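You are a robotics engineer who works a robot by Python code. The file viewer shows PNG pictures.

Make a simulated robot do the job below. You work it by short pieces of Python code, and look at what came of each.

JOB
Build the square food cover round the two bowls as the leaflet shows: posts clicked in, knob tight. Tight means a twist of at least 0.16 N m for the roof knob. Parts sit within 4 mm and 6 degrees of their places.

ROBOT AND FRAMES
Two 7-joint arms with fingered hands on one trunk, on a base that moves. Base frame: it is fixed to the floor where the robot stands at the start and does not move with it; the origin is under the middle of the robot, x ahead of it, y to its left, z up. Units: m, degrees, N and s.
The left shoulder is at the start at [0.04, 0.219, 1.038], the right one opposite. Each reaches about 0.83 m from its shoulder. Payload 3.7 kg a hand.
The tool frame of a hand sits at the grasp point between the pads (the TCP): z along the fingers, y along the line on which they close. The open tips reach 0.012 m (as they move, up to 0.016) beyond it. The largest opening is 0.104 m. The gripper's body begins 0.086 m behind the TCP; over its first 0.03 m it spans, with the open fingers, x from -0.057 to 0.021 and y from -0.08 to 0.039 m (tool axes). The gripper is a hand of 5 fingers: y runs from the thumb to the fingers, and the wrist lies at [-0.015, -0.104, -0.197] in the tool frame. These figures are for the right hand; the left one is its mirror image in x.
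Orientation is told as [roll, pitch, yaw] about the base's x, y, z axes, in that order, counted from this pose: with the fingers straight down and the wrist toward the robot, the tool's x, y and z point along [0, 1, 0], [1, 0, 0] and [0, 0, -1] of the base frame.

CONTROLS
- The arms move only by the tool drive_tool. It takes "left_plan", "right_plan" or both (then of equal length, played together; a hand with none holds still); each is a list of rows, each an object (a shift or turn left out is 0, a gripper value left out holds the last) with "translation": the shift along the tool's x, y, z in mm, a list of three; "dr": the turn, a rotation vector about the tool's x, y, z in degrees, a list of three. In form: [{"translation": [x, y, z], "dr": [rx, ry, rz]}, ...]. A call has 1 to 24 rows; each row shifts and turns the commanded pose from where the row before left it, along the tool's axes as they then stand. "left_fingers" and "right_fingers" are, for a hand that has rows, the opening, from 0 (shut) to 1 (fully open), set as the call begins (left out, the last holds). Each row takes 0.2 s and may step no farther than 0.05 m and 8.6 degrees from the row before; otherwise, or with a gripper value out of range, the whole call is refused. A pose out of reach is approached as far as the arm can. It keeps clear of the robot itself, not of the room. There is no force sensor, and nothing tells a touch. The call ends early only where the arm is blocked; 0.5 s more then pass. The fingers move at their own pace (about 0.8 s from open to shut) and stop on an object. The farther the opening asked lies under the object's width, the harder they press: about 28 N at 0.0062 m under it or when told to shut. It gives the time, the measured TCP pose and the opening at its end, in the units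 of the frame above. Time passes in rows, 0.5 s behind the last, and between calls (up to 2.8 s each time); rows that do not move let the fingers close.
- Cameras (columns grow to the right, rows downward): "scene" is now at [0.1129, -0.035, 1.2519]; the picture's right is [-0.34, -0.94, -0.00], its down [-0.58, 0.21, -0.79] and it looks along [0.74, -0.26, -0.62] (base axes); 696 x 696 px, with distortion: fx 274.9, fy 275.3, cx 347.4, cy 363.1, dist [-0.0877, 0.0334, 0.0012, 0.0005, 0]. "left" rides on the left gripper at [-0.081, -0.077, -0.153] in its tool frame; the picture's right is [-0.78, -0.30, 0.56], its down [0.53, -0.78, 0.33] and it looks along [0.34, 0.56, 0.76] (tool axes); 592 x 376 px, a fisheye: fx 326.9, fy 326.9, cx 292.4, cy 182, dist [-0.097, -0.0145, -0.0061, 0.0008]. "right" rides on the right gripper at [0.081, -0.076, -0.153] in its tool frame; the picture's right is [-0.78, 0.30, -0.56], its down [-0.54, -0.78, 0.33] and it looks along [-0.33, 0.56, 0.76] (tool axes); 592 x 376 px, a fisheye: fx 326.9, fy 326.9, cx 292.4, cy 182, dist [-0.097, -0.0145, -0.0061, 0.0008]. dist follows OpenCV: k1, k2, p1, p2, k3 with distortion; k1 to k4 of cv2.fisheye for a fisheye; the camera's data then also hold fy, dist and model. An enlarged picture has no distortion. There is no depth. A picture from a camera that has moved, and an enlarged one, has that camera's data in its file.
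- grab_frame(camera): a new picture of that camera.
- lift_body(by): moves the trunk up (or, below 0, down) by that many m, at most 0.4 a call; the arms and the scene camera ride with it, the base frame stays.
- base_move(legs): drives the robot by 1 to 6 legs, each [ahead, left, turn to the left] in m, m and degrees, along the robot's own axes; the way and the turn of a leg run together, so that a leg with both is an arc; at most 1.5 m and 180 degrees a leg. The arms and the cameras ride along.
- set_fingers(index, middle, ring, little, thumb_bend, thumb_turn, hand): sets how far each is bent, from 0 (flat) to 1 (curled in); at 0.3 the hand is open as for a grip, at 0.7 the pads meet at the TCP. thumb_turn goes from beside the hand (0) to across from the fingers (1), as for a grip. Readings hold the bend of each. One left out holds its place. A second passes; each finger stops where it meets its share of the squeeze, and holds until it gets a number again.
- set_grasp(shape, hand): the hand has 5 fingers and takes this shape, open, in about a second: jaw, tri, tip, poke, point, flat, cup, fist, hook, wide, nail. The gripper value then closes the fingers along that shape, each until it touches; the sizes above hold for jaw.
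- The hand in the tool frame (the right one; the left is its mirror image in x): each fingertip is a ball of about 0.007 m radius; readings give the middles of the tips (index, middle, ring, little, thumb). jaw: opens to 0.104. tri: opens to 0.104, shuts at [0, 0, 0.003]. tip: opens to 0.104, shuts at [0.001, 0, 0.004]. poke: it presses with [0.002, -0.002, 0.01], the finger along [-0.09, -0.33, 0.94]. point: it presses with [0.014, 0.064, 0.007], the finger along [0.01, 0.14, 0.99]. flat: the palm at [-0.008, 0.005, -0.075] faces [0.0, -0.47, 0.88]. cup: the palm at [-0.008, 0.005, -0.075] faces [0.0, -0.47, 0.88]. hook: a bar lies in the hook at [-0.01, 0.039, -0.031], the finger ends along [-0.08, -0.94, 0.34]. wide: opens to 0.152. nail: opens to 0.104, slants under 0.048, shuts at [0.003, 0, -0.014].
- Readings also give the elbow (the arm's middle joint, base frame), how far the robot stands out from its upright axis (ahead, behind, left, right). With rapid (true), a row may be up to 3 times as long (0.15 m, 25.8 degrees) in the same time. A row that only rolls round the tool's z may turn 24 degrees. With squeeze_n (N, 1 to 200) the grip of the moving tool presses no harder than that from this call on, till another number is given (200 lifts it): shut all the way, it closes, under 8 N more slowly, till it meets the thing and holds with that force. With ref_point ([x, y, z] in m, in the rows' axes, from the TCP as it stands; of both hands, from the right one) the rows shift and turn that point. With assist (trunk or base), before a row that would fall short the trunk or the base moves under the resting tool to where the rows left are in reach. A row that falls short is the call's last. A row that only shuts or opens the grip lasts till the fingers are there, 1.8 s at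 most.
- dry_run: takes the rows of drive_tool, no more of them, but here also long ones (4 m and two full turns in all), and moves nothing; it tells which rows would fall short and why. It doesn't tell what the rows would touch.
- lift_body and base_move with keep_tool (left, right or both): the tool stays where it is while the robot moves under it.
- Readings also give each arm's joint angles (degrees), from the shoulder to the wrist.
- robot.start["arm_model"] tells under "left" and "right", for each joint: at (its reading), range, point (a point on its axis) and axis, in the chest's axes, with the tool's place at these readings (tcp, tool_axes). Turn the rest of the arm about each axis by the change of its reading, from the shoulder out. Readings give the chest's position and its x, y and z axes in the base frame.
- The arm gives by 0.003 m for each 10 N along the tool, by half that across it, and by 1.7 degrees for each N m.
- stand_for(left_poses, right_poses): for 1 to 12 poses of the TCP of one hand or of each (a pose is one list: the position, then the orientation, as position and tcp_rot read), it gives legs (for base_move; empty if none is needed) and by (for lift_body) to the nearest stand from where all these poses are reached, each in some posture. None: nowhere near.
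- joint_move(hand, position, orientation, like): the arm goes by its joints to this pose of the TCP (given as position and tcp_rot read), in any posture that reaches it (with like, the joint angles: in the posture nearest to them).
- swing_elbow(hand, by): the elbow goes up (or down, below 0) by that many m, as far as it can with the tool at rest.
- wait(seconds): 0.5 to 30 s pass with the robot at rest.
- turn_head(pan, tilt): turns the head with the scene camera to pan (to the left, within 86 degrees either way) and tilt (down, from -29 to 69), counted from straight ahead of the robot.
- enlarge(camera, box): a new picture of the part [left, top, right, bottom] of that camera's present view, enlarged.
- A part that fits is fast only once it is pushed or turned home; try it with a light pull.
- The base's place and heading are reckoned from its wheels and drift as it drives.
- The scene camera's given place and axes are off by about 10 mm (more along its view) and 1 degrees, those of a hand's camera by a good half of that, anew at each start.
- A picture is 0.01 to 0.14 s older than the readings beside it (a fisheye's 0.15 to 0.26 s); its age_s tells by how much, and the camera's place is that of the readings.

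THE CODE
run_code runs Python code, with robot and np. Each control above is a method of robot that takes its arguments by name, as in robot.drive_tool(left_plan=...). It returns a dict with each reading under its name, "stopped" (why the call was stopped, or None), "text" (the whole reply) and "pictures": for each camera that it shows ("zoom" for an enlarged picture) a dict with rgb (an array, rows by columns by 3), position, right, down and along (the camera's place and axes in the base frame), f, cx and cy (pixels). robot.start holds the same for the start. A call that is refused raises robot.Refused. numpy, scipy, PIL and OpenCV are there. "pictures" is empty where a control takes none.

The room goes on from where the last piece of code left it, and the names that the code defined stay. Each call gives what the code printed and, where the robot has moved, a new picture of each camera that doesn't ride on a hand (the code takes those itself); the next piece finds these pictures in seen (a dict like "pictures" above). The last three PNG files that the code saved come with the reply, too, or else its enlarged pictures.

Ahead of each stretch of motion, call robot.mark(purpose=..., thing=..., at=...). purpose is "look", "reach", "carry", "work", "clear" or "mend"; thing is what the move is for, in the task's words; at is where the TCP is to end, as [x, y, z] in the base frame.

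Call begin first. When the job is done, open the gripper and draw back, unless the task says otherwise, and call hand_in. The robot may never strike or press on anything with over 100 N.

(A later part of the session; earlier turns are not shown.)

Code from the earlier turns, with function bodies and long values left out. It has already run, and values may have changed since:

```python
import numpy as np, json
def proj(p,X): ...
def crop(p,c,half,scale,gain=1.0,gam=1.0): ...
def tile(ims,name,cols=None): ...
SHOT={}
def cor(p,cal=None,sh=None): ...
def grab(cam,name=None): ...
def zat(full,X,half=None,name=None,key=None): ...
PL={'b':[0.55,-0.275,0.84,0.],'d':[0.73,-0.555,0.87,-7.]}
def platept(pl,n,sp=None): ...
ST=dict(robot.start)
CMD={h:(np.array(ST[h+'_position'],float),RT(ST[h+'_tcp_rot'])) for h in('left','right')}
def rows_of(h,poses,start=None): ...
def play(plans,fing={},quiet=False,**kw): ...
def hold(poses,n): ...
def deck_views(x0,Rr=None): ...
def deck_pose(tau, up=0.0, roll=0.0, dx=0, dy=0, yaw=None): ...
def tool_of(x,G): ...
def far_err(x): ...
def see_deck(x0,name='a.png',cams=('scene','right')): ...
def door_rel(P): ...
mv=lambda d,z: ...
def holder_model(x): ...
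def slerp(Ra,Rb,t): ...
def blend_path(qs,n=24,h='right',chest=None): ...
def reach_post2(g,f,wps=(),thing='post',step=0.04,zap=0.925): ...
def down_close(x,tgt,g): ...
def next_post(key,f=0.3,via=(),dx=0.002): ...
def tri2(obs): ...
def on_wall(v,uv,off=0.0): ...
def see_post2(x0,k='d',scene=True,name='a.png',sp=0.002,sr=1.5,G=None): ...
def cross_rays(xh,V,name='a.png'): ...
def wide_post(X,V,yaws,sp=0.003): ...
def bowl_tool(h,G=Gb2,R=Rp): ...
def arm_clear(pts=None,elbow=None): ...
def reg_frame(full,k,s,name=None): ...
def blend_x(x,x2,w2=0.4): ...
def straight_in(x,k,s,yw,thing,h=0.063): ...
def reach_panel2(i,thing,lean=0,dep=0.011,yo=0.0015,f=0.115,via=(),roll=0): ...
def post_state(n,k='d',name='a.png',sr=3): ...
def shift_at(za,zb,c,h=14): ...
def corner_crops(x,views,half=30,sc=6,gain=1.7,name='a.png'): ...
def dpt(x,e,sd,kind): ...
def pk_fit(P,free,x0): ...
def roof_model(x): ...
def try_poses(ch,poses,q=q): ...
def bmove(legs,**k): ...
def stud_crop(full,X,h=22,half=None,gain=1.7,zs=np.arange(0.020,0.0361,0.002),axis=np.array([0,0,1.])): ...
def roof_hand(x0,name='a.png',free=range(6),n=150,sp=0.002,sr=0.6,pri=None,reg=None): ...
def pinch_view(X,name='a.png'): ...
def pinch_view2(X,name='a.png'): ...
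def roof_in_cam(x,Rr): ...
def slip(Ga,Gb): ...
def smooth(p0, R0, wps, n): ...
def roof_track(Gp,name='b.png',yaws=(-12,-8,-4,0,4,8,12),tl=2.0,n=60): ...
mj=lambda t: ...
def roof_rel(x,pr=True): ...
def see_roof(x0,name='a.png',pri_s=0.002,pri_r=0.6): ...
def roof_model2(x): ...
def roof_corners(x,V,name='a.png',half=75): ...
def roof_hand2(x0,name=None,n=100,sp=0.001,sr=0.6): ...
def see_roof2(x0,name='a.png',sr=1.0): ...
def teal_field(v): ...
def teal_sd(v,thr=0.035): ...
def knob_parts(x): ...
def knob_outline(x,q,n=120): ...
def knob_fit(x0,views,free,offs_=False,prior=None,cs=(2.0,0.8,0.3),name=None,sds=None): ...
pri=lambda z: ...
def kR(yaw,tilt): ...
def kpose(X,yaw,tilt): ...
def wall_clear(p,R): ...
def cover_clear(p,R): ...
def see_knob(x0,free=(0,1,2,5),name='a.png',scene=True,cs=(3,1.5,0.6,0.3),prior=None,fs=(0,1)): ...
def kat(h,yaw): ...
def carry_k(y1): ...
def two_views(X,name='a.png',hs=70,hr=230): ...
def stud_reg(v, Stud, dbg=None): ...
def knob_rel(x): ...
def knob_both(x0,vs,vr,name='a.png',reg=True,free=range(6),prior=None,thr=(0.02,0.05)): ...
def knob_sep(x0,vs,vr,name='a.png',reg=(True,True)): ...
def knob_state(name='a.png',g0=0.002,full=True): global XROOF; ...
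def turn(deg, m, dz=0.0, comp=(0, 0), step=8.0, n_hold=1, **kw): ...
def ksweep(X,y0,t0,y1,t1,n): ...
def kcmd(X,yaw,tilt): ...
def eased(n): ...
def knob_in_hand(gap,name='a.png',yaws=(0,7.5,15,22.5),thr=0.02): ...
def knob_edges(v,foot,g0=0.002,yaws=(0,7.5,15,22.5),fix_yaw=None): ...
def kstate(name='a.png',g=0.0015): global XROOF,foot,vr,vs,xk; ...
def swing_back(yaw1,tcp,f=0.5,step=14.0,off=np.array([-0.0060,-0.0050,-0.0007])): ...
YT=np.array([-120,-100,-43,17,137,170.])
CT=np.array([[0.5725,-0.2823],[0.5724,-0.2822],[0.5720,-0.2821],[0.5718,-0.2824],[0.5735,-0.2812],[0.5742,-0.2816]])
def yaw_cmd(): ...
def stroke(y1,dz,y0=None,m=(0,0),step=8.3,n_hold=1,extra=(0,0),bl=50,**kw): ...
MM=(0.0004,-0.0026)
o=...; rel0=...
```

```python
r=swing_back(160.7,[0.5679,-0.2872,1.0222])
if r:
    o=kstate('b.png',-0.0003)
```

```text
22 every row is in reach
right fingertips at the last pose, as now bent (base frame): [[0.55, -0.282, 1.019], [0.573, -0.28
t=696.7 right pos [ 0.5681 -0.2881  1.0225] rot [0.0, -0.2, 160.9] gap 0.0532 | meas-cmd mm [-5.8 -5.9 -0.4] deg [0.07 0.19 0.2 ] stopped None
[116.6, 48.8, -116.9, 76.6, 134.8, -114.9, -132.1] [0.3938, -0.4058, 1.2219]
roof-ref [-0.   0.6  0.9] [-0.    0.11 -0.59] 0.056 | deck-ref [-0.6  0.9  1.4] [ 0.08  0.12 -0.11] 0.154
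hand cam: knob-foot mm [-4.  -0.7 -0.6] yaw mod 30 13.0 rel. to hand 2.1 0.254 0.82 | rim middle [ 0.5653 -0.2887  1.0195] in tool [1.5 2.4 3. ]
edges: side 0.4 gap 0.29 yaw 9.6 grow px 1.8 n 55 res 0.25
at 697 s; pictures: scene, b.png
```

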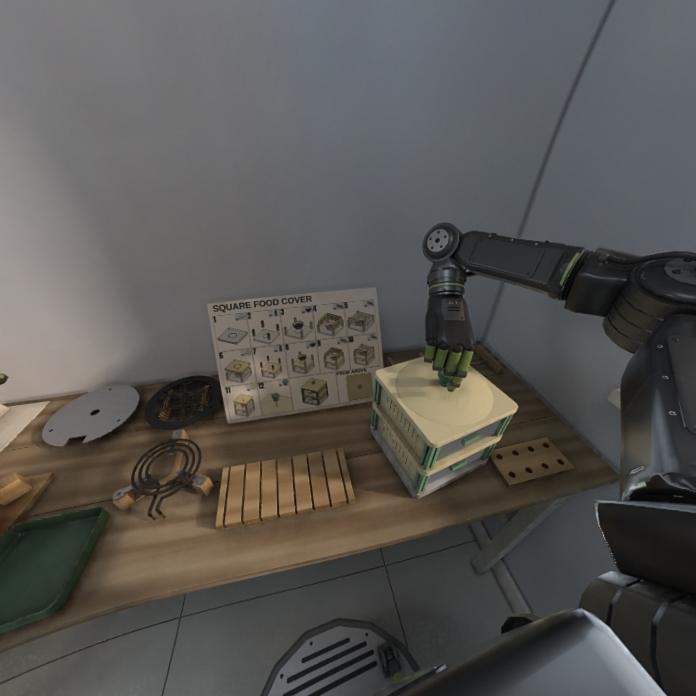

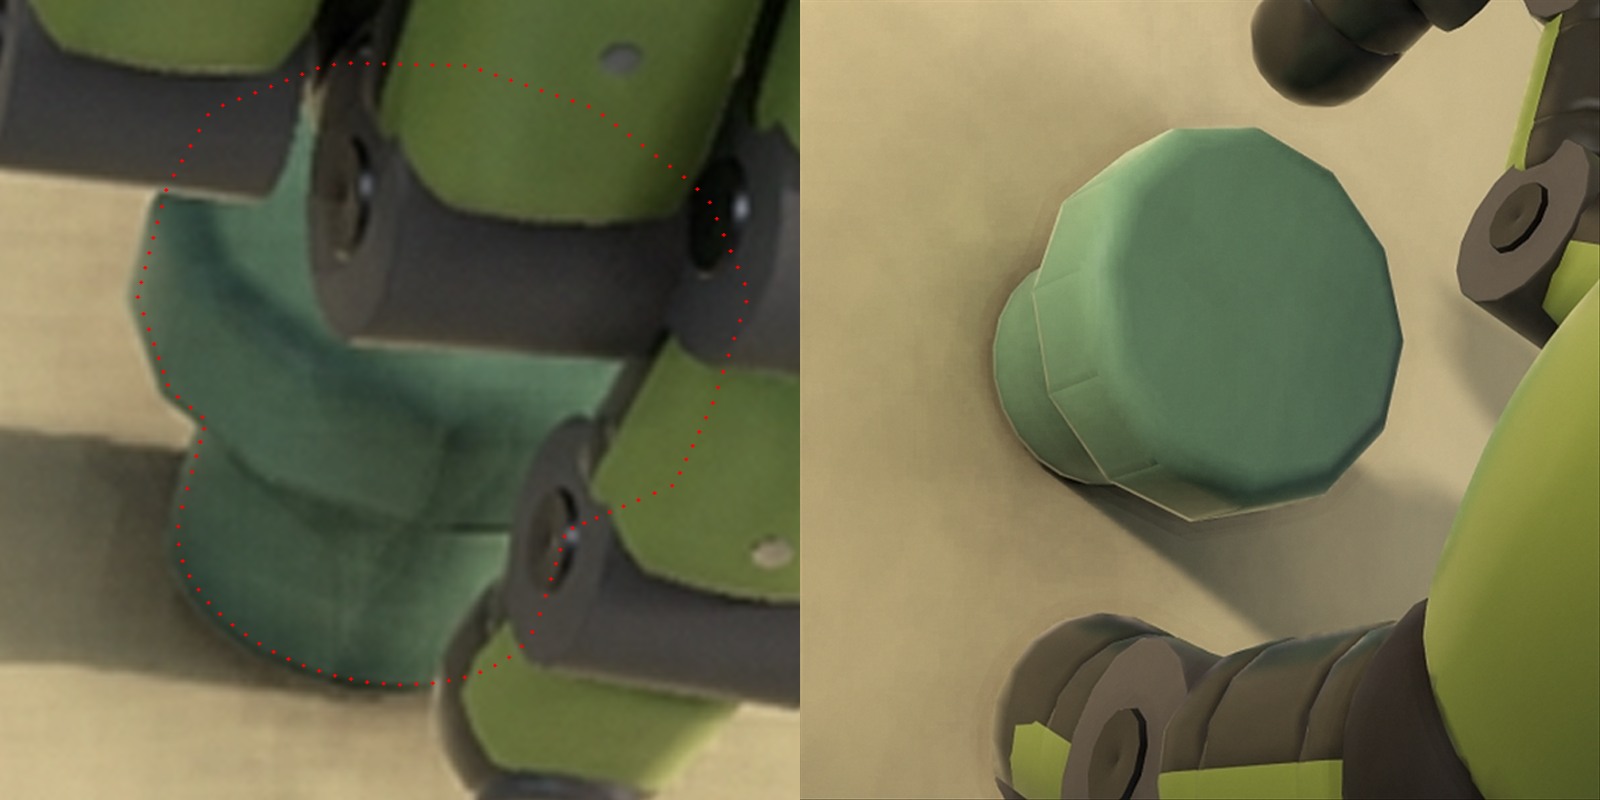

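```python
play({'right':[CMD['right']]},{'right':0.0},squeeze_n=6); t=np.array(ST['right_fingertips']); print(t[0],t[4]); DM=(t[0,1]+t[4,1])/2-0.0005
o=kstate(None,-0.0003); rel0=o['rel']
MM=(0.0002,float(DM*0.85))
if 0.025<ST['right_finger_gap']<0.035 and abs(DM)<0.004:
    robot.mark(purpose='work',thing='roof knob',at=[0.567,-0.2875,1.021])
    for y1,dz in ((115,-0.0009),(70,-0.0002),(25,-0.0002),(-20,-0.0001),(-65,-0.0001),(-110,-0.0001)):
        r=stroke(y1,dz,m=MM,extra=(0,-0.0002),bl=12); o=kstate('a.png',-0.0005)
        if not(r and abs(o['rel']-rel0)<3.5 and abs(o['ryaw'])<1.2 and np.linalg.norm(o['rsh'][:2]-[-0.4,0.8])<2.2): print('stop at',y1); break
        rel0=o['rel']
```

```text
t=698.2 right pos [ 0.5677 -0.2881  1.0226] rot [0.1, -0.2, 160.7] gap 0.0292 | meas-cmd mm [-6.2 -5.9 -0.3] deg [-0.03  0.22  0.  ] stopped None
[-0.0004  0.0185  0.0038] [ 0.0006 -0.0235  0.0034]
roof-ref [ 2.3 -0.   1.4] [-0.08  0.19 -0.12] 0.057 | deck-ref [-0.   0.7  1.1] [-0.22  0.08  0.01] 0.144
hand cam: knob-foot mm [-5.9  0.3 -0.4] yaw mod 30 10.6 rel. to hand 29.9 0.107 0.88 | rim middle [ 0.5658 -0.2882  1.0202] in tool [0.8 1.8 2.4]
edges: side 0.39 gap 0.04 yaw 8.9 grow px 1.59 n 50 res 0.28
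t=700.0 right pos [ 0.5669 -0.2852  1.0215] rot [-0.1, -0.3, 114.6] gap 0.0263 | meas-cmd mm [-5.4 -6.  -0.5] deg [ 0.31  0.04 -0.4 ] stopped None
[-0.0004, 0.0185, 0.0038] [0.0, -0.0253, 0.003] [121.9, 61.4, -119.7, 83.8, 141.8, -94.1, -94.8]
roof-ref [0.1 0.6 1. ] [-0.03  0.1  -0.49] 0.053 | deck-ref [-0.7  1.   1.6] [ 0.06  0.11 -0.11] 0.137
hand cam: knob-foot mm [-2.9  1.1 -0.5] yaw mod 30 27.0 rel. to hand 2.4 0.078 0.88 | rim middle [ 0.5665 -0.2868  1.0197] in tool [ 1.1 -1.3  1.8]
edges: side -0.55 gap -0.14 yaw 29.8 grow px 1.57 n 85 res 0.37
t=701.7 right pos [ 0.5681 -0.2852  1.0221] rot [0.2, -0.1, 70.1] gap 0.0252 | meas-cmd mm [-5.5 -5.5  0.3] deg [0.16 0.15 0.1 ] stopped None
[-0.0004, 0.0185, 0.0038] [0.0, -0.0253, 0.003] [128.7, 76.0, -119.4, 100.6, 128.1, -71.9, -50.4]
roof-ref [-0.2  0.6  0.9] [-0.05  0.08 -0.61] 0.054 | deck-ref [-0.8  1.1  1.7] [ 0.04  0.14 -0.12] 0.137
hand cam: knob-foot mm [-1.7  1.4 -0.6] yaw mod 30 10.7 rel. to hand 0.6 0.112 0.79 | rim middle [ 0.5674 -0.2866  1.0195] in tool [ 0.2 -1.5  2.6]
edges: side -0.15 gap -0.53 yaw 12.1 grow px 0.3 n 180 res 0.49
t=703.5 right pos [ 0.5676 -0.2872  1.0225] rot [0.3, -0.2, 24.8] gap 0.0251 | meas-cmd mm [-6.7 -5.6  0.9] deg [ 0.36 -0.06 -0.2 ] stopped None
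[-0.0004, 0.0185, 0.0038] [0.0, -0.0233, 0.0027] [132.8, 84.7, -117.3, 119.4, 94.6, -64.8, 10.6]
roof-ref [-1.4 -0.3  1.1] [-0.07  0.02 -0.78] 0.054 | deck-ref [ 0.9 -0.3 -2.1] [0.51 0.03 0.02] 0.175
hand cam: knob-foot mm [-0.2  2.2 -0.6] yaw mod 30 26.2 rel. to hand 1.4 0.126 0.84 | rim middle [ 0.5676 -0.2867  1.0197] in tool [0.4 0.3 2.8]
edges: side -0.12 gap -0.68 yaw 26.7 grow px 0.45 n 158 res 0.4
t=705.2 right pos [ 0.5687 -0.2889  1.0228] rot [0.3, -0.2, -20.1] gap 0.0252 | meas-cmd mm [-5.6 -5.4  1.3] deg [ 0.21 -0.29 -0.1 ] stopped None
[-0.0004, 0.0185, 0.0038] [0.0, -0.0233, 0.0027] [136.8, 75.7, -121.8, 129.1, 71.7, -81.6, 72.3]
roof-ref [-0.9  0.1  0.8] [-0.05  0.09 -0.48] 0.062 | deck-ref [-0.5  0.6  0.8] [-0.04  0.03 -0.14] 0.125
hand cam: knob-foot mm [ 1.  -0.1 -0.4] yaw mod 30 11.1 rel. to hand 1.2 0.111 0.79 | rim middle [ 0.5694 -0.2886  1.0197] in tool [0.5 0.6 3.1]
edges: side -0.0 gap -0.81 yaw 8.9 grow px 0.4 n 86 res 0.27
t=706.8 right pos [ 0.5669 -0.2897  1.0214] rot [0.2, -0.1, -65.0] gap 0.0252 | meas-cmd mm [-6.2 -5.   0. ] deg [-0.01 -0.22  0.  ] stopped None
[-0.0004, 0.0185, 0.0038] [0.0, -0.0233, 0.0027] [131.8, 57.8, -121.4, 122.7, 78.9, -103.3, 120.7]
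roof-ref [-0.8  0.2  0.9] [-0.03  0.09 -0.56] 0.058 | deck-ref [-0.4  0.5  0.8] [ 0.01  0.02 -0.18] 0.156
hand cam: knob-foot mm [ 0.6 -1.1 -0.4] yaw mod 30 26.4 rel. to hand 1.4 0.139 0.71 | rim middle [ 0.5691 -0.2895  1.0197] in tool [2.1 0.8 1.7]
edges: side -0.19 gap -0.94 yaw 29.5 grow px 0.42 n 103 res 0.37
t=708.7 right pos [ 0.5664 -0.2905  1.0225] rot [-0.1, -0.1, -110.1] gap 0.0239 | meas-cmd mm [-5.  -5.7  1.2] deg [-0.06  0.13 -0.1 ] stopped None
[-0.0004, 0.0185, 0.0038] [-0.0025, -0.0243, 0.0031] [129.1, 44.9, -125.7, 104.7, 100.9, -112.9, 157.3]
roof-ref [-1.   0.9  1.1] [-0.1   0.12 -1.45] 0.059 | deck-ref [-0.6  0.5  1.2] [-0.48  0.66 -0.4 ] 0.136
hand cam: knob-foot mm [-1.5 -1.  -0.6] yaw mod 30 20.1 rel. to hand 10.2 0.171 0.8 | rim middle [ 0.5669 -0.2886  1.0197] in tool [-0.2 -1.9  2.8]
edges: side -0.11 gap -1.0 yaw 20.6 grow px 0.26 n 163 res 0.36
stop at -110
at 709 s; pictures: scene, a.png
```

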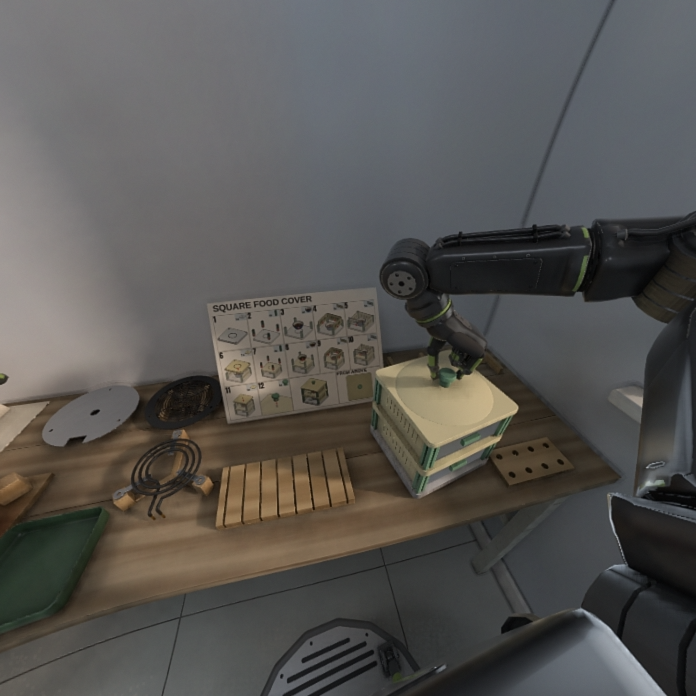

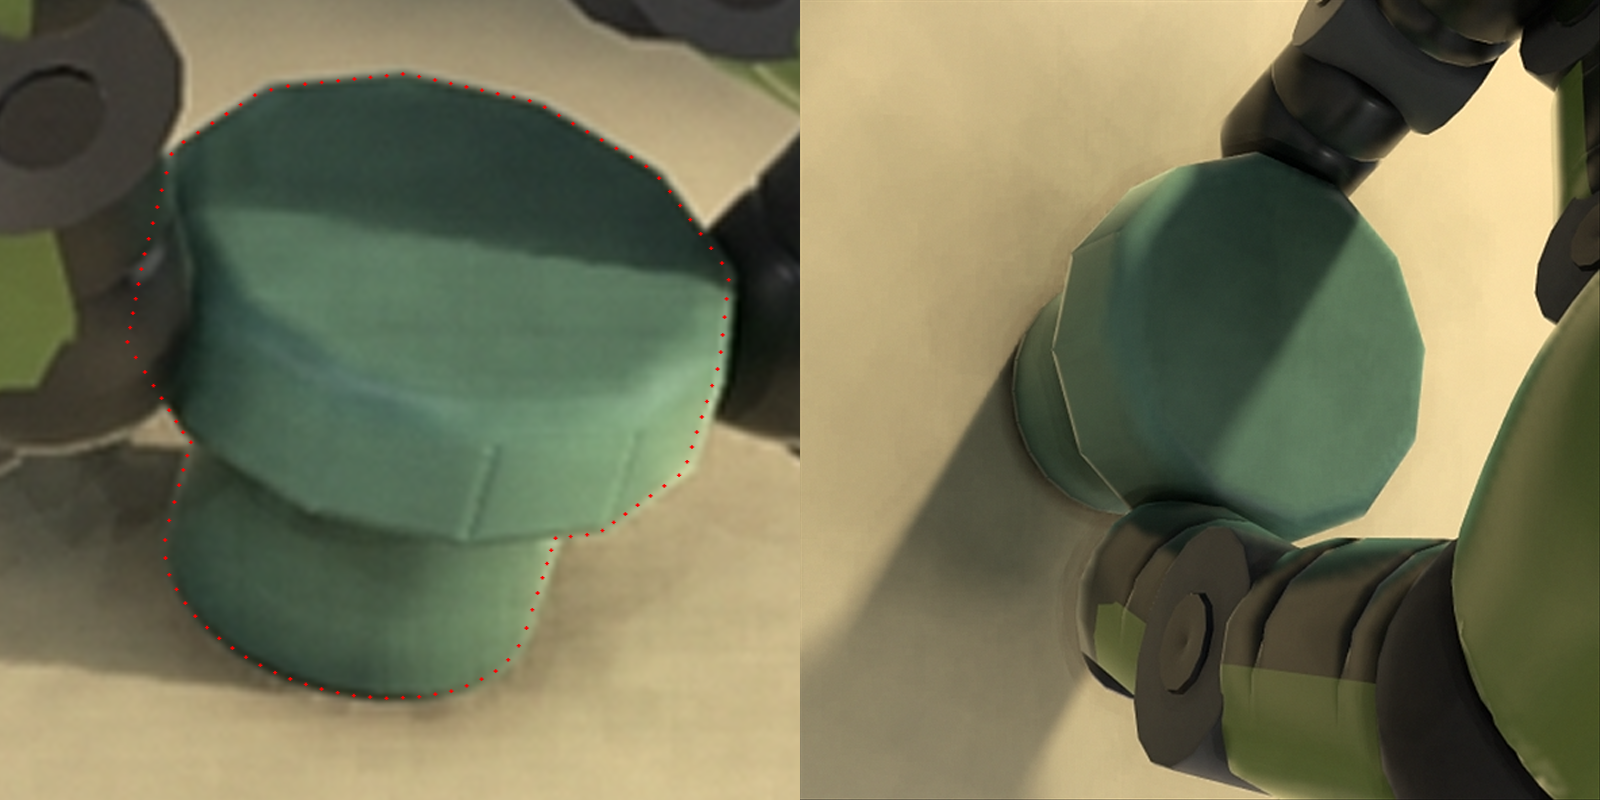

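```python
r=swing_back(-9.5,[0.5667,-0.2874,1.0214],f=0.46)
if r:
    o=kstate('b.png',-0.001)
```

```text
10 every row is in reach
right fingertips at the last pose, as now bent (base frame): [[0.586, -0.292, 1.019], [0.563, -0.2
t=713.4 right pos [ 0.5663 -0.2889  1.0239] rot [0.1, -0.1, -9.7] gap 0.0478 | meas-cmd mm [-6.4 -6.5  1.8] deg [ 0.08 -0.12 -0.2 ] stopped None
[135.6, 79.5, -119.4, 128.4, 74.3, -77.3, 58.7] [0.2494, -0.488, 1.1778]
roof-ref [-0.5  0.7  0.9] [-0.02  0.09 -0.8 ] 0.052 | deck-ref [-0.4  0.8  0.9] [ 0.06  0.11 -0.18] 0.131
hand cam: knob-foot mm [-1.   0.3 -1.1] yaw mod 30 20.7 rel. to hand 0.4 0.073 0.98 | rim middle [ 0.5678 -0.2876  1.019 ] in tool [1.6 1.3 4.9]
edges: side -0.12 gap -0.99 yaw 21.4 grow px 0.41 n 159 res 0.35
at 713 s; pictures: scene, b.png
```

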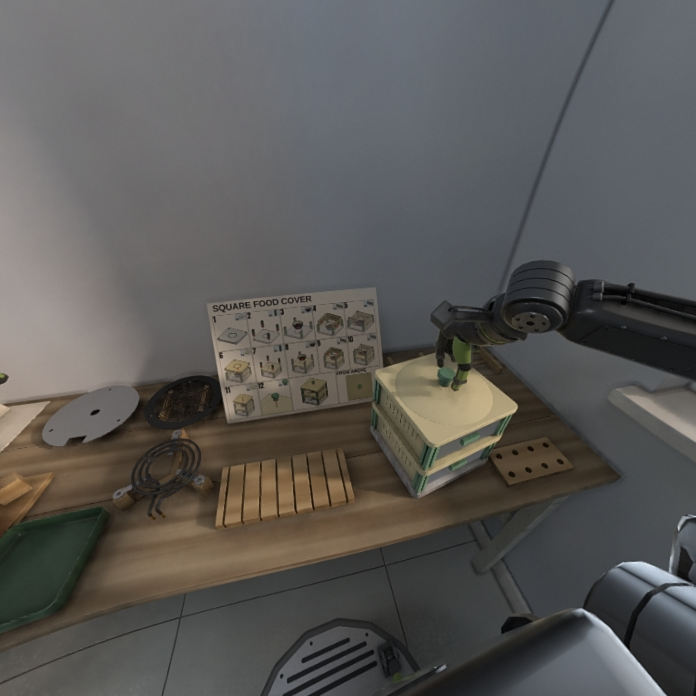

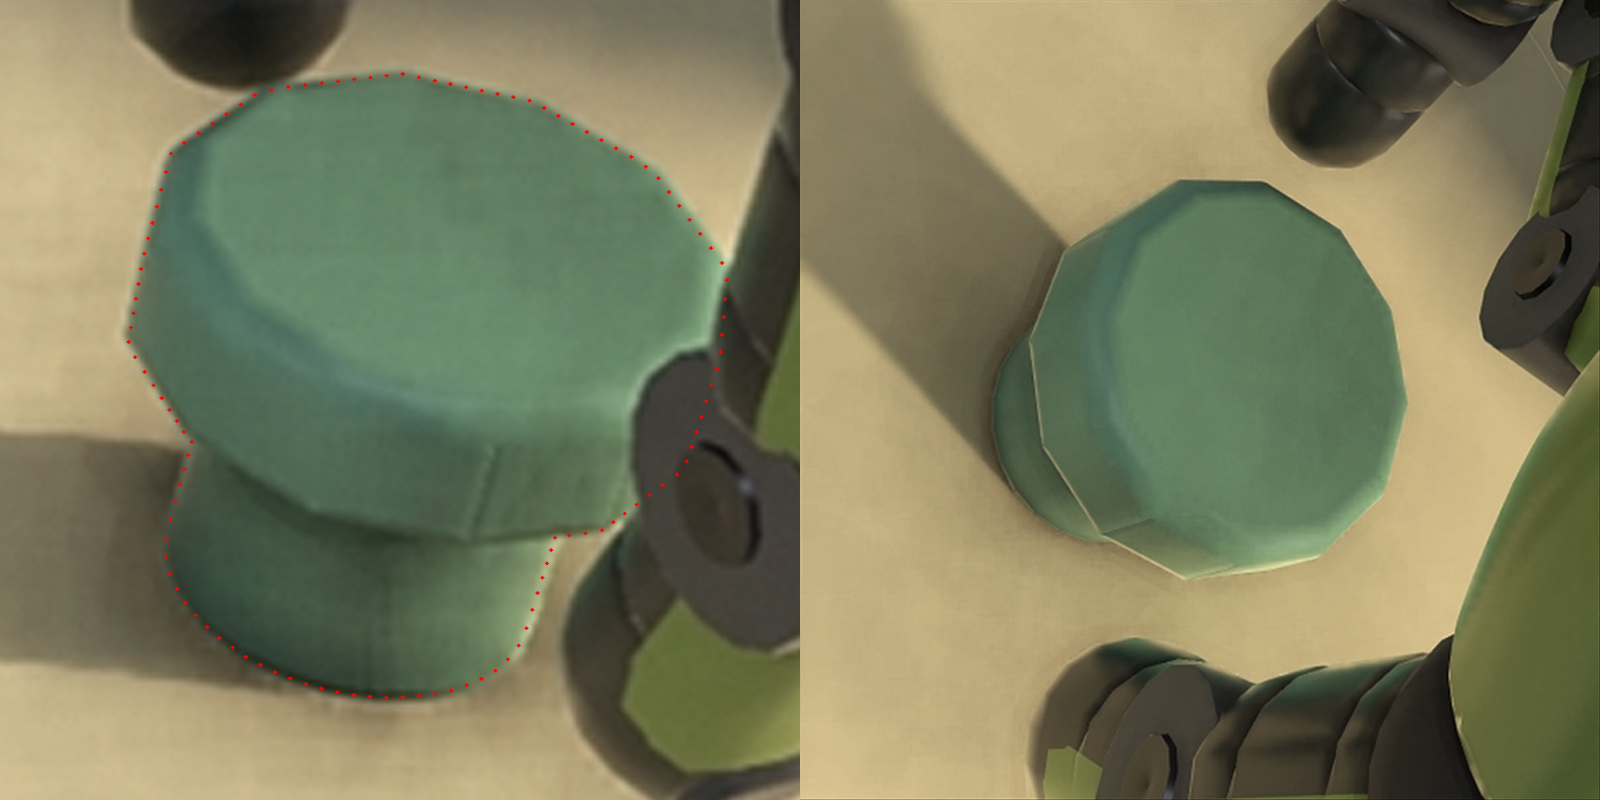

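```python
p0,R0=CMD['right']; K0=o['kyaw']-o['ryaw']
play({'right':hold([(p0+R0@[0.0006,0,0.0016],R0)],1)},{'right':0.40},quiet=True)
play({'right':[CMD['right']]},{'right':0.0},squeeze_n=12); t=np.array(ST['right_fingertips']); print(t[0],t[4])
o=kstate('a.png',-0.001); print('knob turned against roof',round((K0-(o['kyaw']-o['ryaw'])+15)%30-15,1))
```

```text
t=715.5 right pos [ 0.5669 -0.2889  1.0217] rot [0.1, 0.0, -9.8] gap 0.03 | meas-cmd mm [-5.9 -7.1  1.2] deg [ 0.1  -0.02 -0.3 ] stopped None
[0.0003 0.021  0.0036] [-0.0006 -0.0218  0.003 ]
roof-ref [-0.4  0.7  0.9] [-0.04  0.11 -0.77] 0.054 | deck-ref [-0.5  0.7  1. ] [ 0.05  0.13 -0.19] 0.13
hand cam: knob-foot mm [-1.   1.  -0.8] yaw mod 30 20.4 rel. to hand 0.2 0.091 0.83 | rim middle [ 0.5679 -0.2869  1.0193] in tool [2.2 0.6 2.4]
edges: side -0.06 gap -1.04 yaw 21.8 grow px 0.48 n 121 res 0.31
knob turned against roof 0.3
at 716 s; pictures: scene, a.png
```

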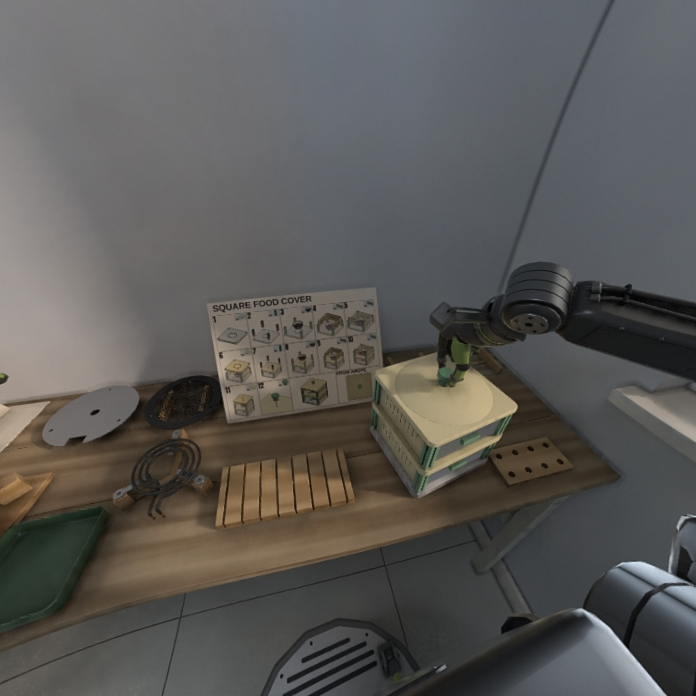

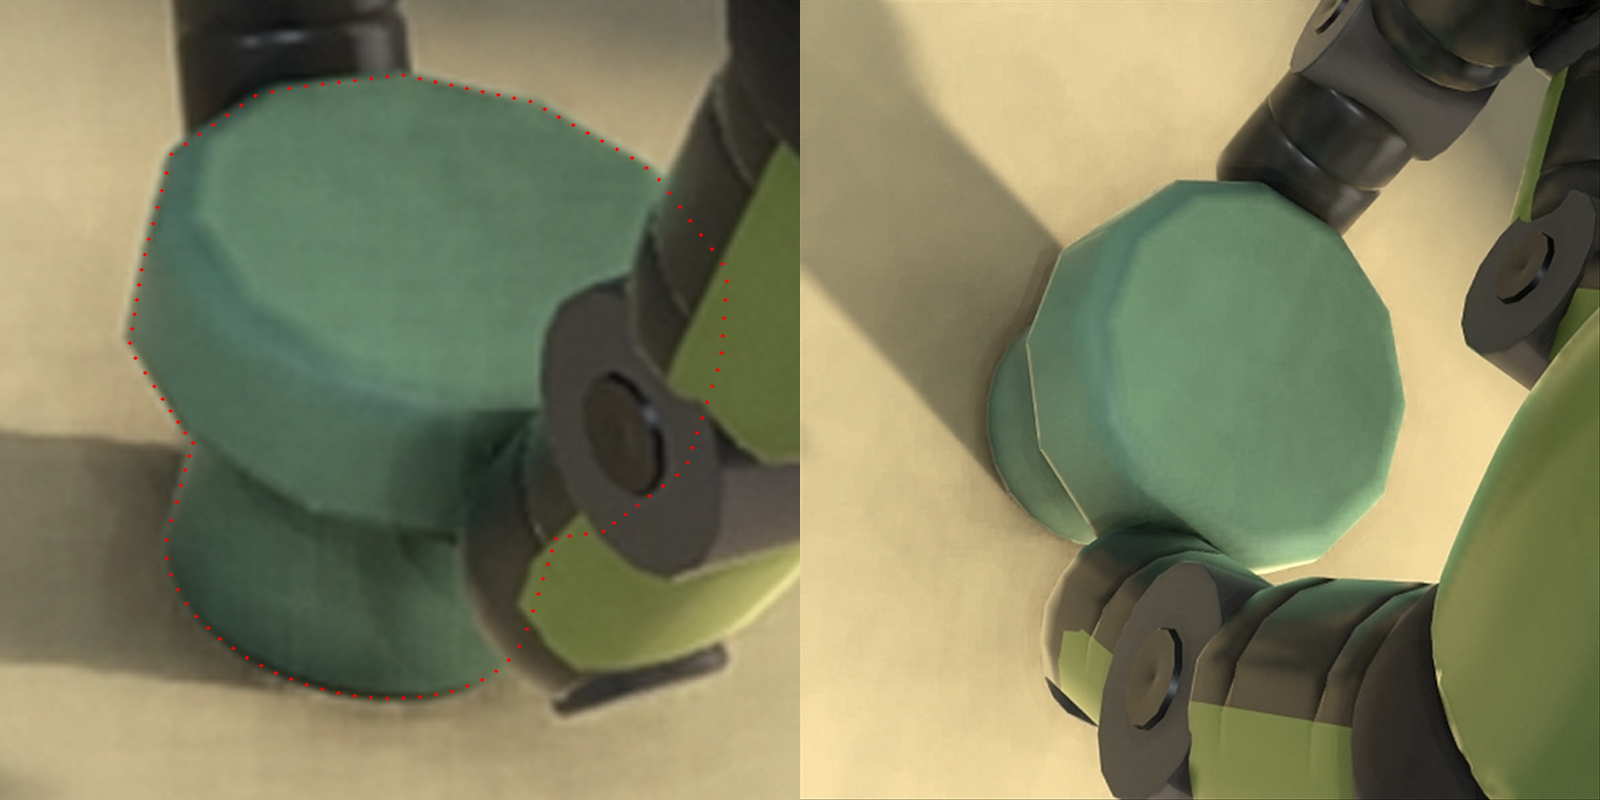

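```python
robot.mark(purpose='work',thing='roof knob',at=[0.567,-0.2885,1.0205])
MK=[0.0008,0.0,0.003]; kprev=o['kyaw']-o['ryaw']; TOT=0
def tstep(deg,dz=0.0,name='a.png',**kw):
    global kprev,TOT,o
    r=turn(deg,MK,dz=dz,step=5.0,n_hold=1,**kw); o=kstate(name,-0.001); k=o['kyaw']-o['ryaw']; d=(kprev-k+10)%30-10; kprev=k; TOT+=d
    print('>> hand',round(o['hand'],1),'knob vs roof step',round(d,1),'total',round(TOT,1),'roof yaw',round(o['ryaw'],2),'lag',round(o['rel'],1)); return d
d=tstep(10,-0.0012,'b.png')
if abs(o['ryaw'])<2.5 and np.linalg.norm(o['rsh'][:2]-[-0.4,0.8])<2.2: d=tstep(10)
```

```text
t=716.3 right pos [ 0.5681 -0.2881  1.0222] rot [0.1, -0.1, -19.2] gap 0.0288 | meas-cmd mm [-4.6 -6.3  2.9] deg [ 0.06 -0.13  0.3 ] stopped None
[0.0017, 0.0213, 0.0033] [-0.0088, -0.0048, -0.0564] [-0.0046, -0.021, 0.0032] [134.3, 76.4, -119.2, 129.4, 71.3, -82.0, 71.3]
roof-ref [-0.3  0.2  0.9] [-0.03  0.07 -0.99] 0.058 | deck-ref [-0.4  0.5  0.6] [ 0.08  0.25 -0.29] 0.163
hand cam: knob-foot mm [ 0.  -0.8 -0.7] yaw mod 30 18.0 rel. to hand 7.2 0.111 0.78 | rim middle [ 0.569  -0.2892  1.0194] in tool [-0.8  1.3  2.8]
edges: side 0.01 gap -1.07 yaw 15.7 grow px 0.44 n 106 res 0.39
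>> hand -19.2 knob vs roof step 2.2 total 2.2 roof yaw -0.99 lag 7.2
t=717.3 right pos [ 0.5667 -0.2884  1.0215] rot [0.2, 0.0, -29.2] gap 0.0289 | meas-cmd mm [-5.8 -6.7  2.2] deg [ 0.17 -0.1   0.3 ] stopped None
[0.0017, 0.0213, 0.0033] [-0.0093, -0.0025, -0.0581] [-0.0027, -0.0208, 0.003] [135.9, 72.1, -121.7, 129.5, 71.1, -86.7, 83.5]
roof-ref [-0.8  0.7  1.1] [-0.04  0.1  -1.24] 0.052 | deck-ref [-0.9  0.7  1.5] [-0.35  0.5  -0.38] 0.14
hand cam: knob-foot mm [ 0.1 -0.4 -0.8] yaw mod 30 14.9 rel. to hand 14.1 0.11 0.8 | rim middle [ 0.5687 -0.2883  1.0195] in tool [1.  1.7 2. ]
edges: side 0.08 gap -0.87 yaw 12.2 grow px 0.87 n 79 res 0.29
>> hand -29.2 knob vs roof step 2.8 total 5.0 roof yaw -1.24 lag 14.1
at 717 s; pictures: scene, b.png, a.png
```

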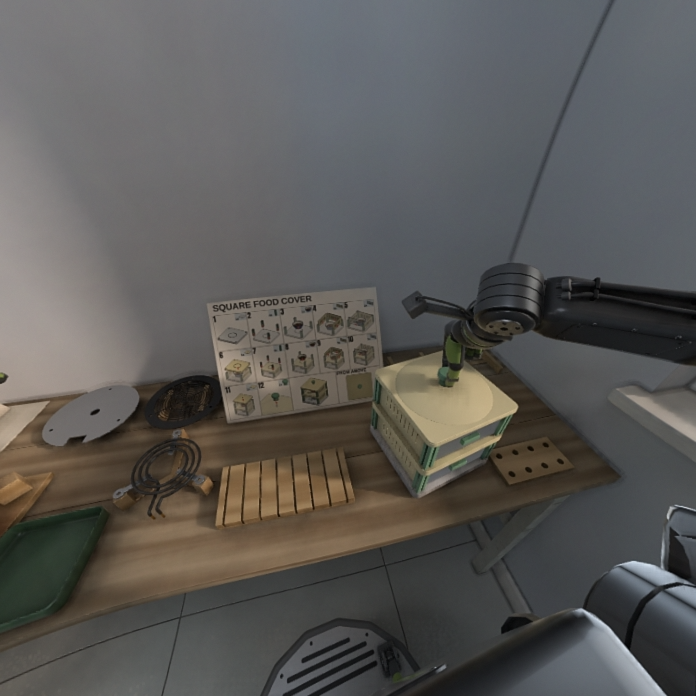

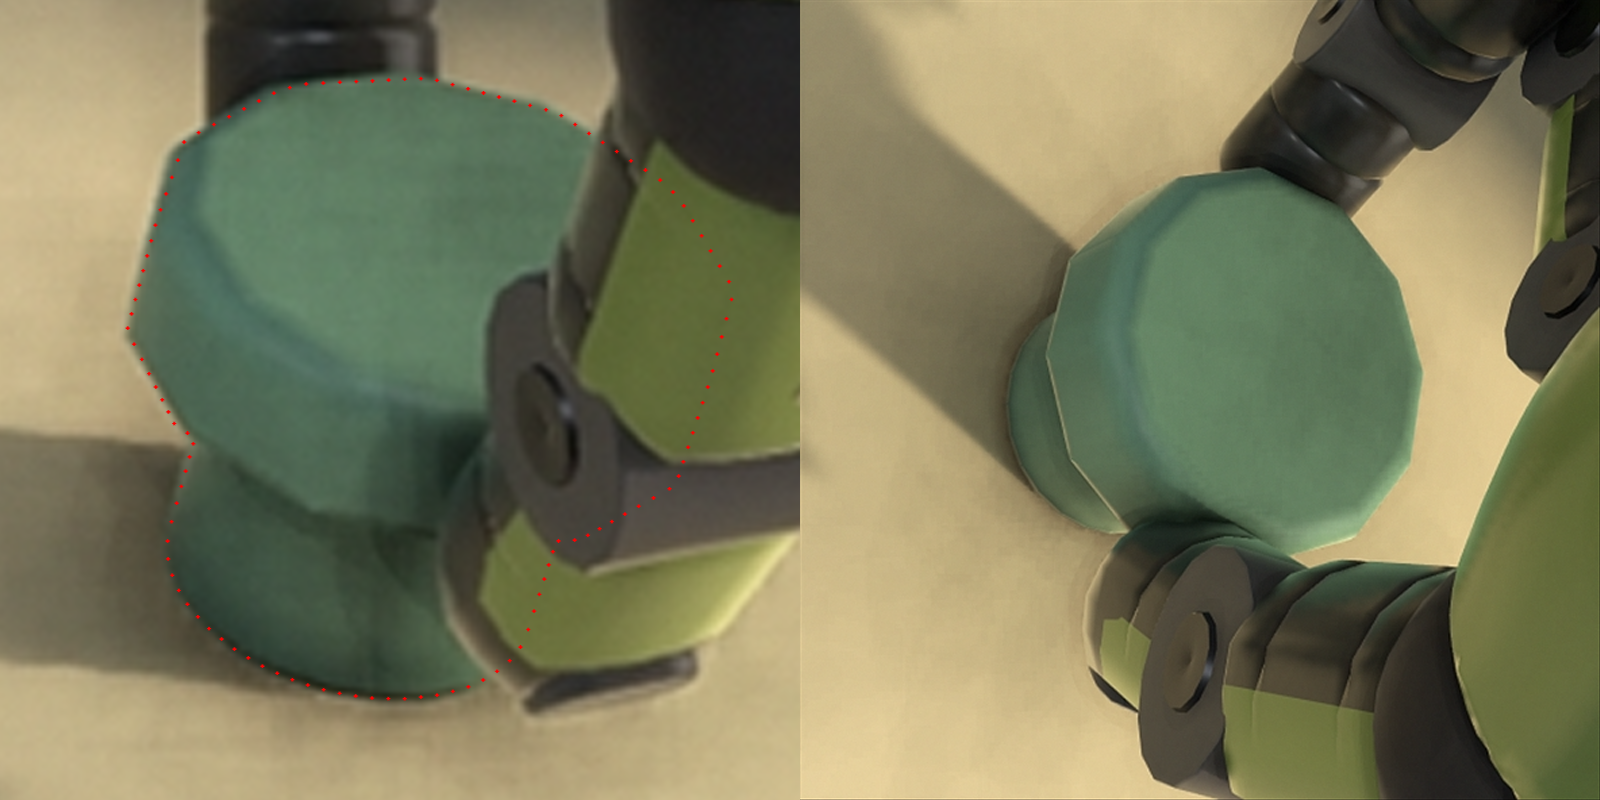

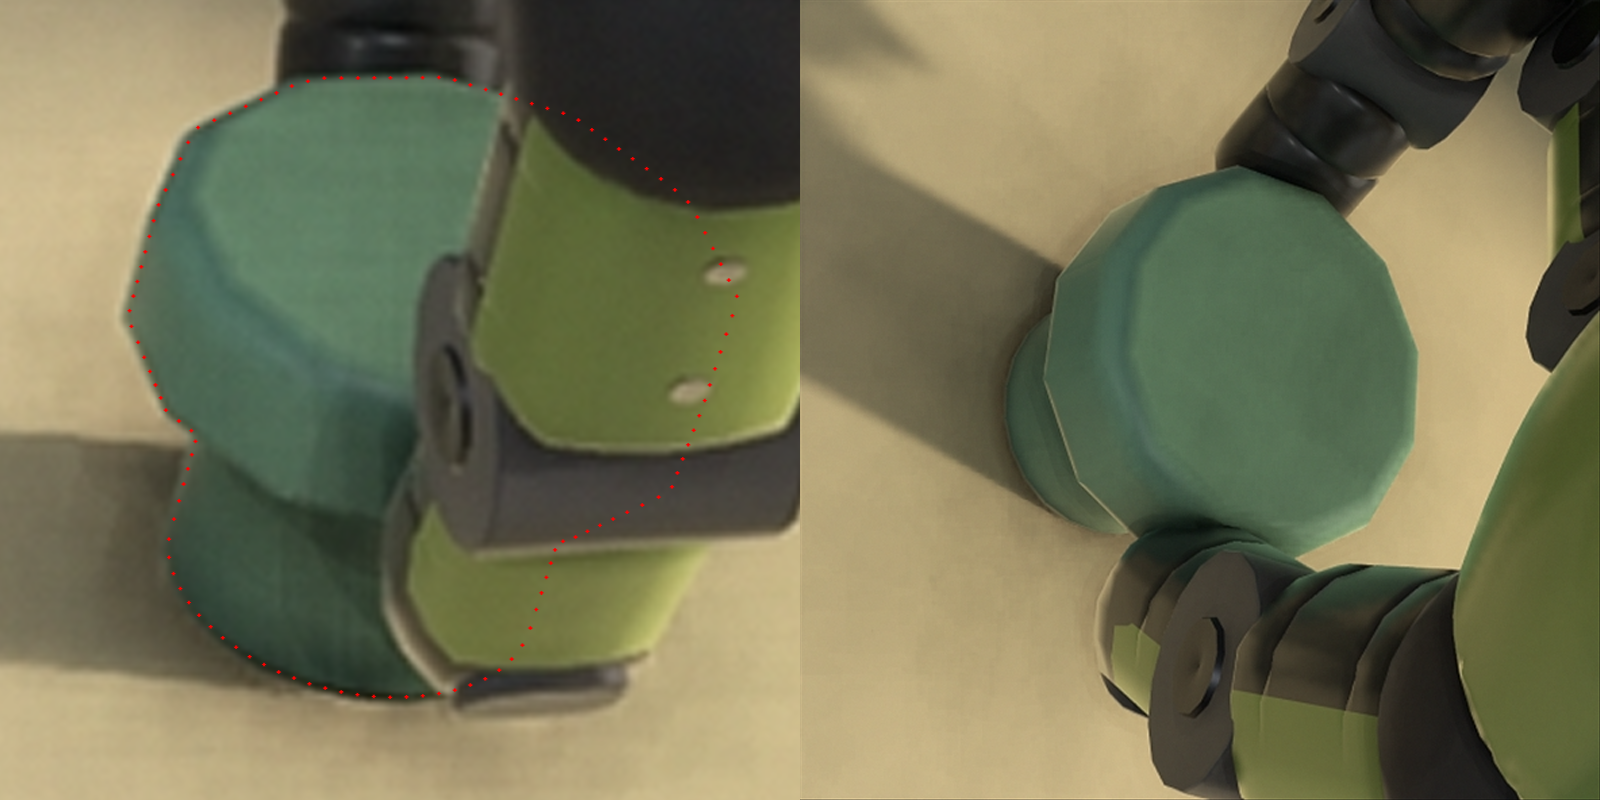

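```python
d=tstep(8,0.0,'b.png',squeeze_n=16)
if abs(o['ryaw'])<2.5 and np.linalg.norm(o['rsh'][:2]-[-0.4,0.8])<2.2: d=tstep(8)
```

```text
t=718.1 right pos [ 0.5666 -0.2886  1.0218] rot [0.3, -0.2, -37.1] gap 0.0283 | meas-cmd mm [-5.8 -6.9  2.5] deg [ 0.12 -0.34  0.4 ] stopped None
[0.0017, 0.0199, 0.0042] [-0.0093, -0.0025, -0.0581] [-0.0029, -0.021, 0.0018] [134.9, 69.0, -121.3, 129.1, 71.4, -91.0, 92.6]
roof-ref [-0.1  1.1  1.2] [-0.03  0.13 -1.79] 0.058 | deck-ref [-0.4  0.9  1.1] [ 0.07  0.1  -0.46] 0.2
hand cam: knob-foot mm [-0.6 -1.2 -0.7] yaw mod 30 7.9 rel. to hand 15.0 0.158 0.77 | rim middle [ 0.5686 -0.2887  1.0197] in tool [1.1 1.6 2.1]
edges: side 0.11 gap -0.89 yaw 6.7 grow px 0.88 n 85 res 0.27
>> hand -37.1 knob vs roof step 6.5 total 11.5 roof yaw -1.79 lag -15.0
t=718.8 right pos [ 0.5665 -0.2881  1.0217] rot [0.3, -0.1, -44.9] gap 0.0283 | meas-cmd mm [-5.9 -6.5  2.4] deg [ 0.14 -0.28  0.6 ] stopped None
[0.0017, 0.0199, 0.0042] [-0.0093, -0.0025, -0.0581] [-0.0021, -0.0211, 0.0029] [133.7, 65.7, -120.8, 127.9, 72.8, -95.0, 101.1]
roof-ref [-0.   1.6  1.3] [-0.    0.13 -2.01] 0.064 | deck-ref [-0.3  1.2  1.2] [-0.03 -0.33 -0.28] 0.119
hand cam: knob-foot mm [-1.  -0.2 -0.8] yaw mod 30 0.5 rel. to hand 15.4 0.118 0.77 | rim middle [ 0.5683 -0.2872  1.0197] in tool [1.9 0.6 2. ]
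edges: side -0.15 gap -0.89 yaw 2.5 grow px 0.32 n 123 res 0.35
>> hand -44.9 knob vs roof step 7.2 total 18.7 roof yaw -2.01 lag -14.6
at 719 s; pictures: scene, b.png, a.png
```

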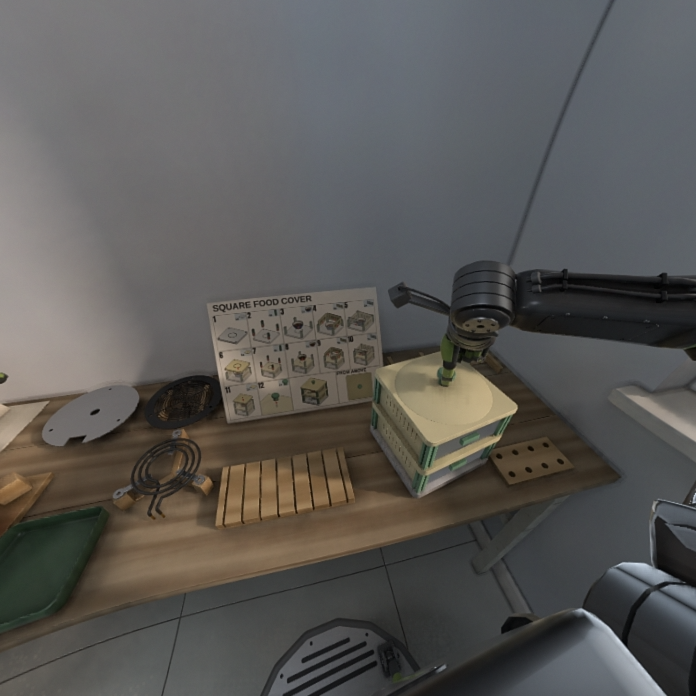

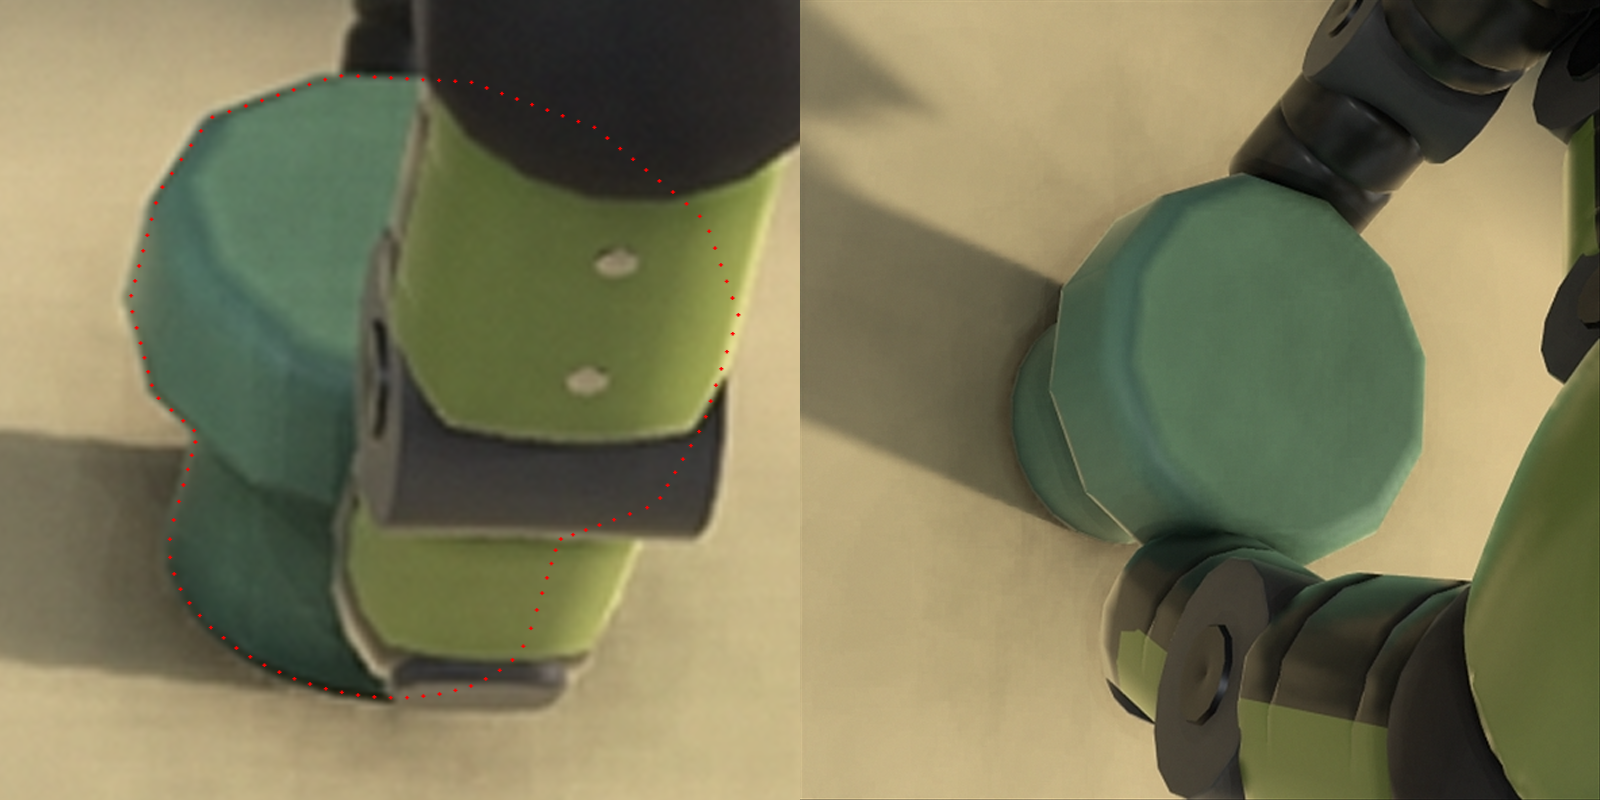

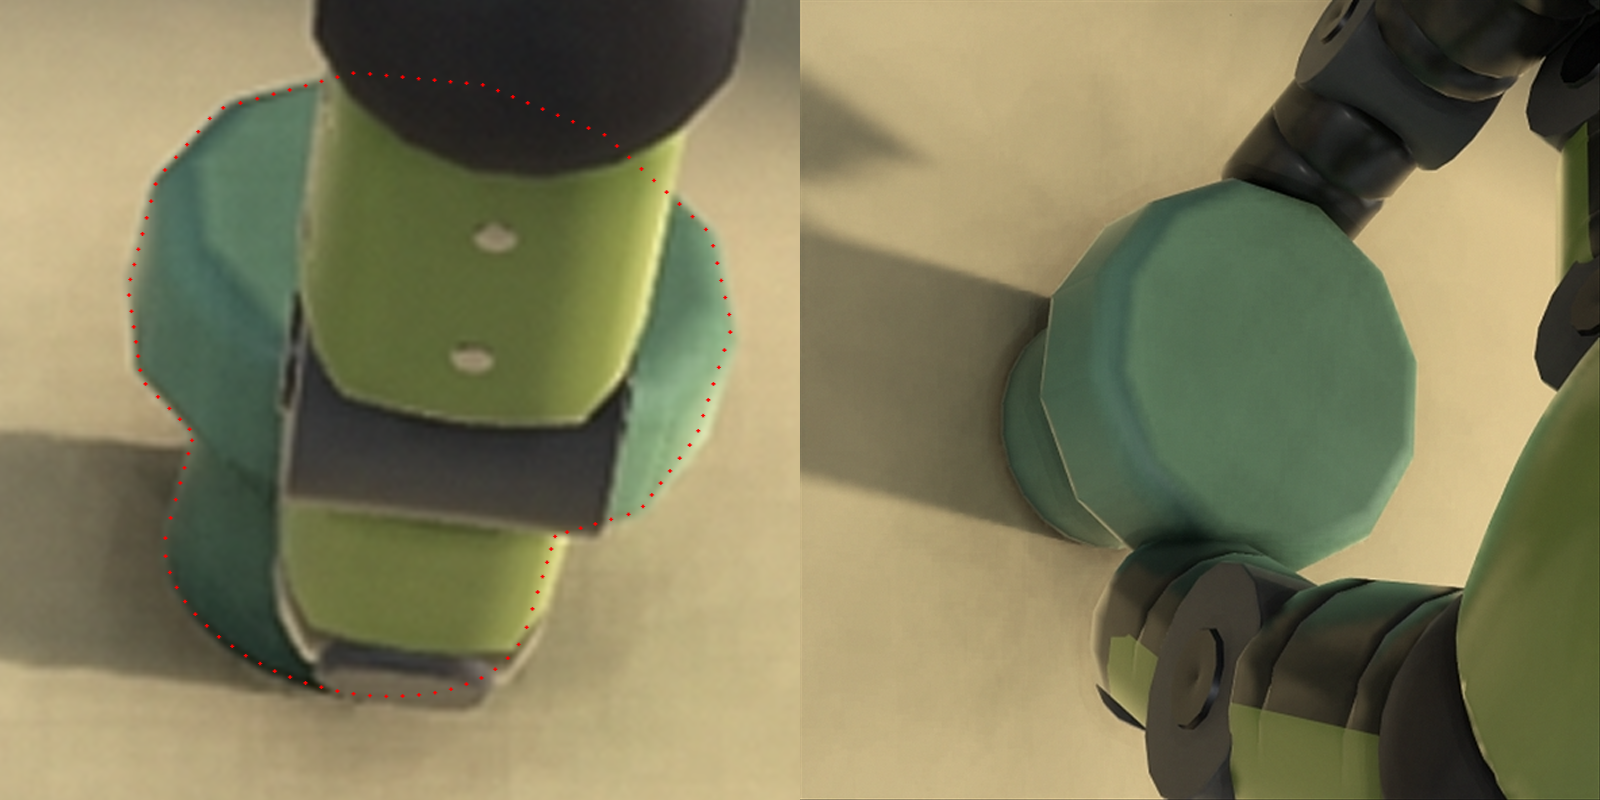

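```python
S=grab('scene'); SHOT.pop(S['shot'],None); ims=[]
for n in ('FL','NL','NR'):
    X=platept(PL['d'],n)+[0,0,0.045]; v=zat(S,X); ims.append(crop(v,proj(cor(v),X),200,1.5,1.5))
tile(ims,'a.png'); print(PL)
```

```text
{'b': [0.5692922803253901, -0.28869891991275937, 0.818564027778333, 6.118341309420548], 'd': [np.float64(0.5692651351064562), np.float64(-0.2885991493738831), 0.9046, np.float64(5.99936109073104)]}
at 719 s; pictures: a.png
```

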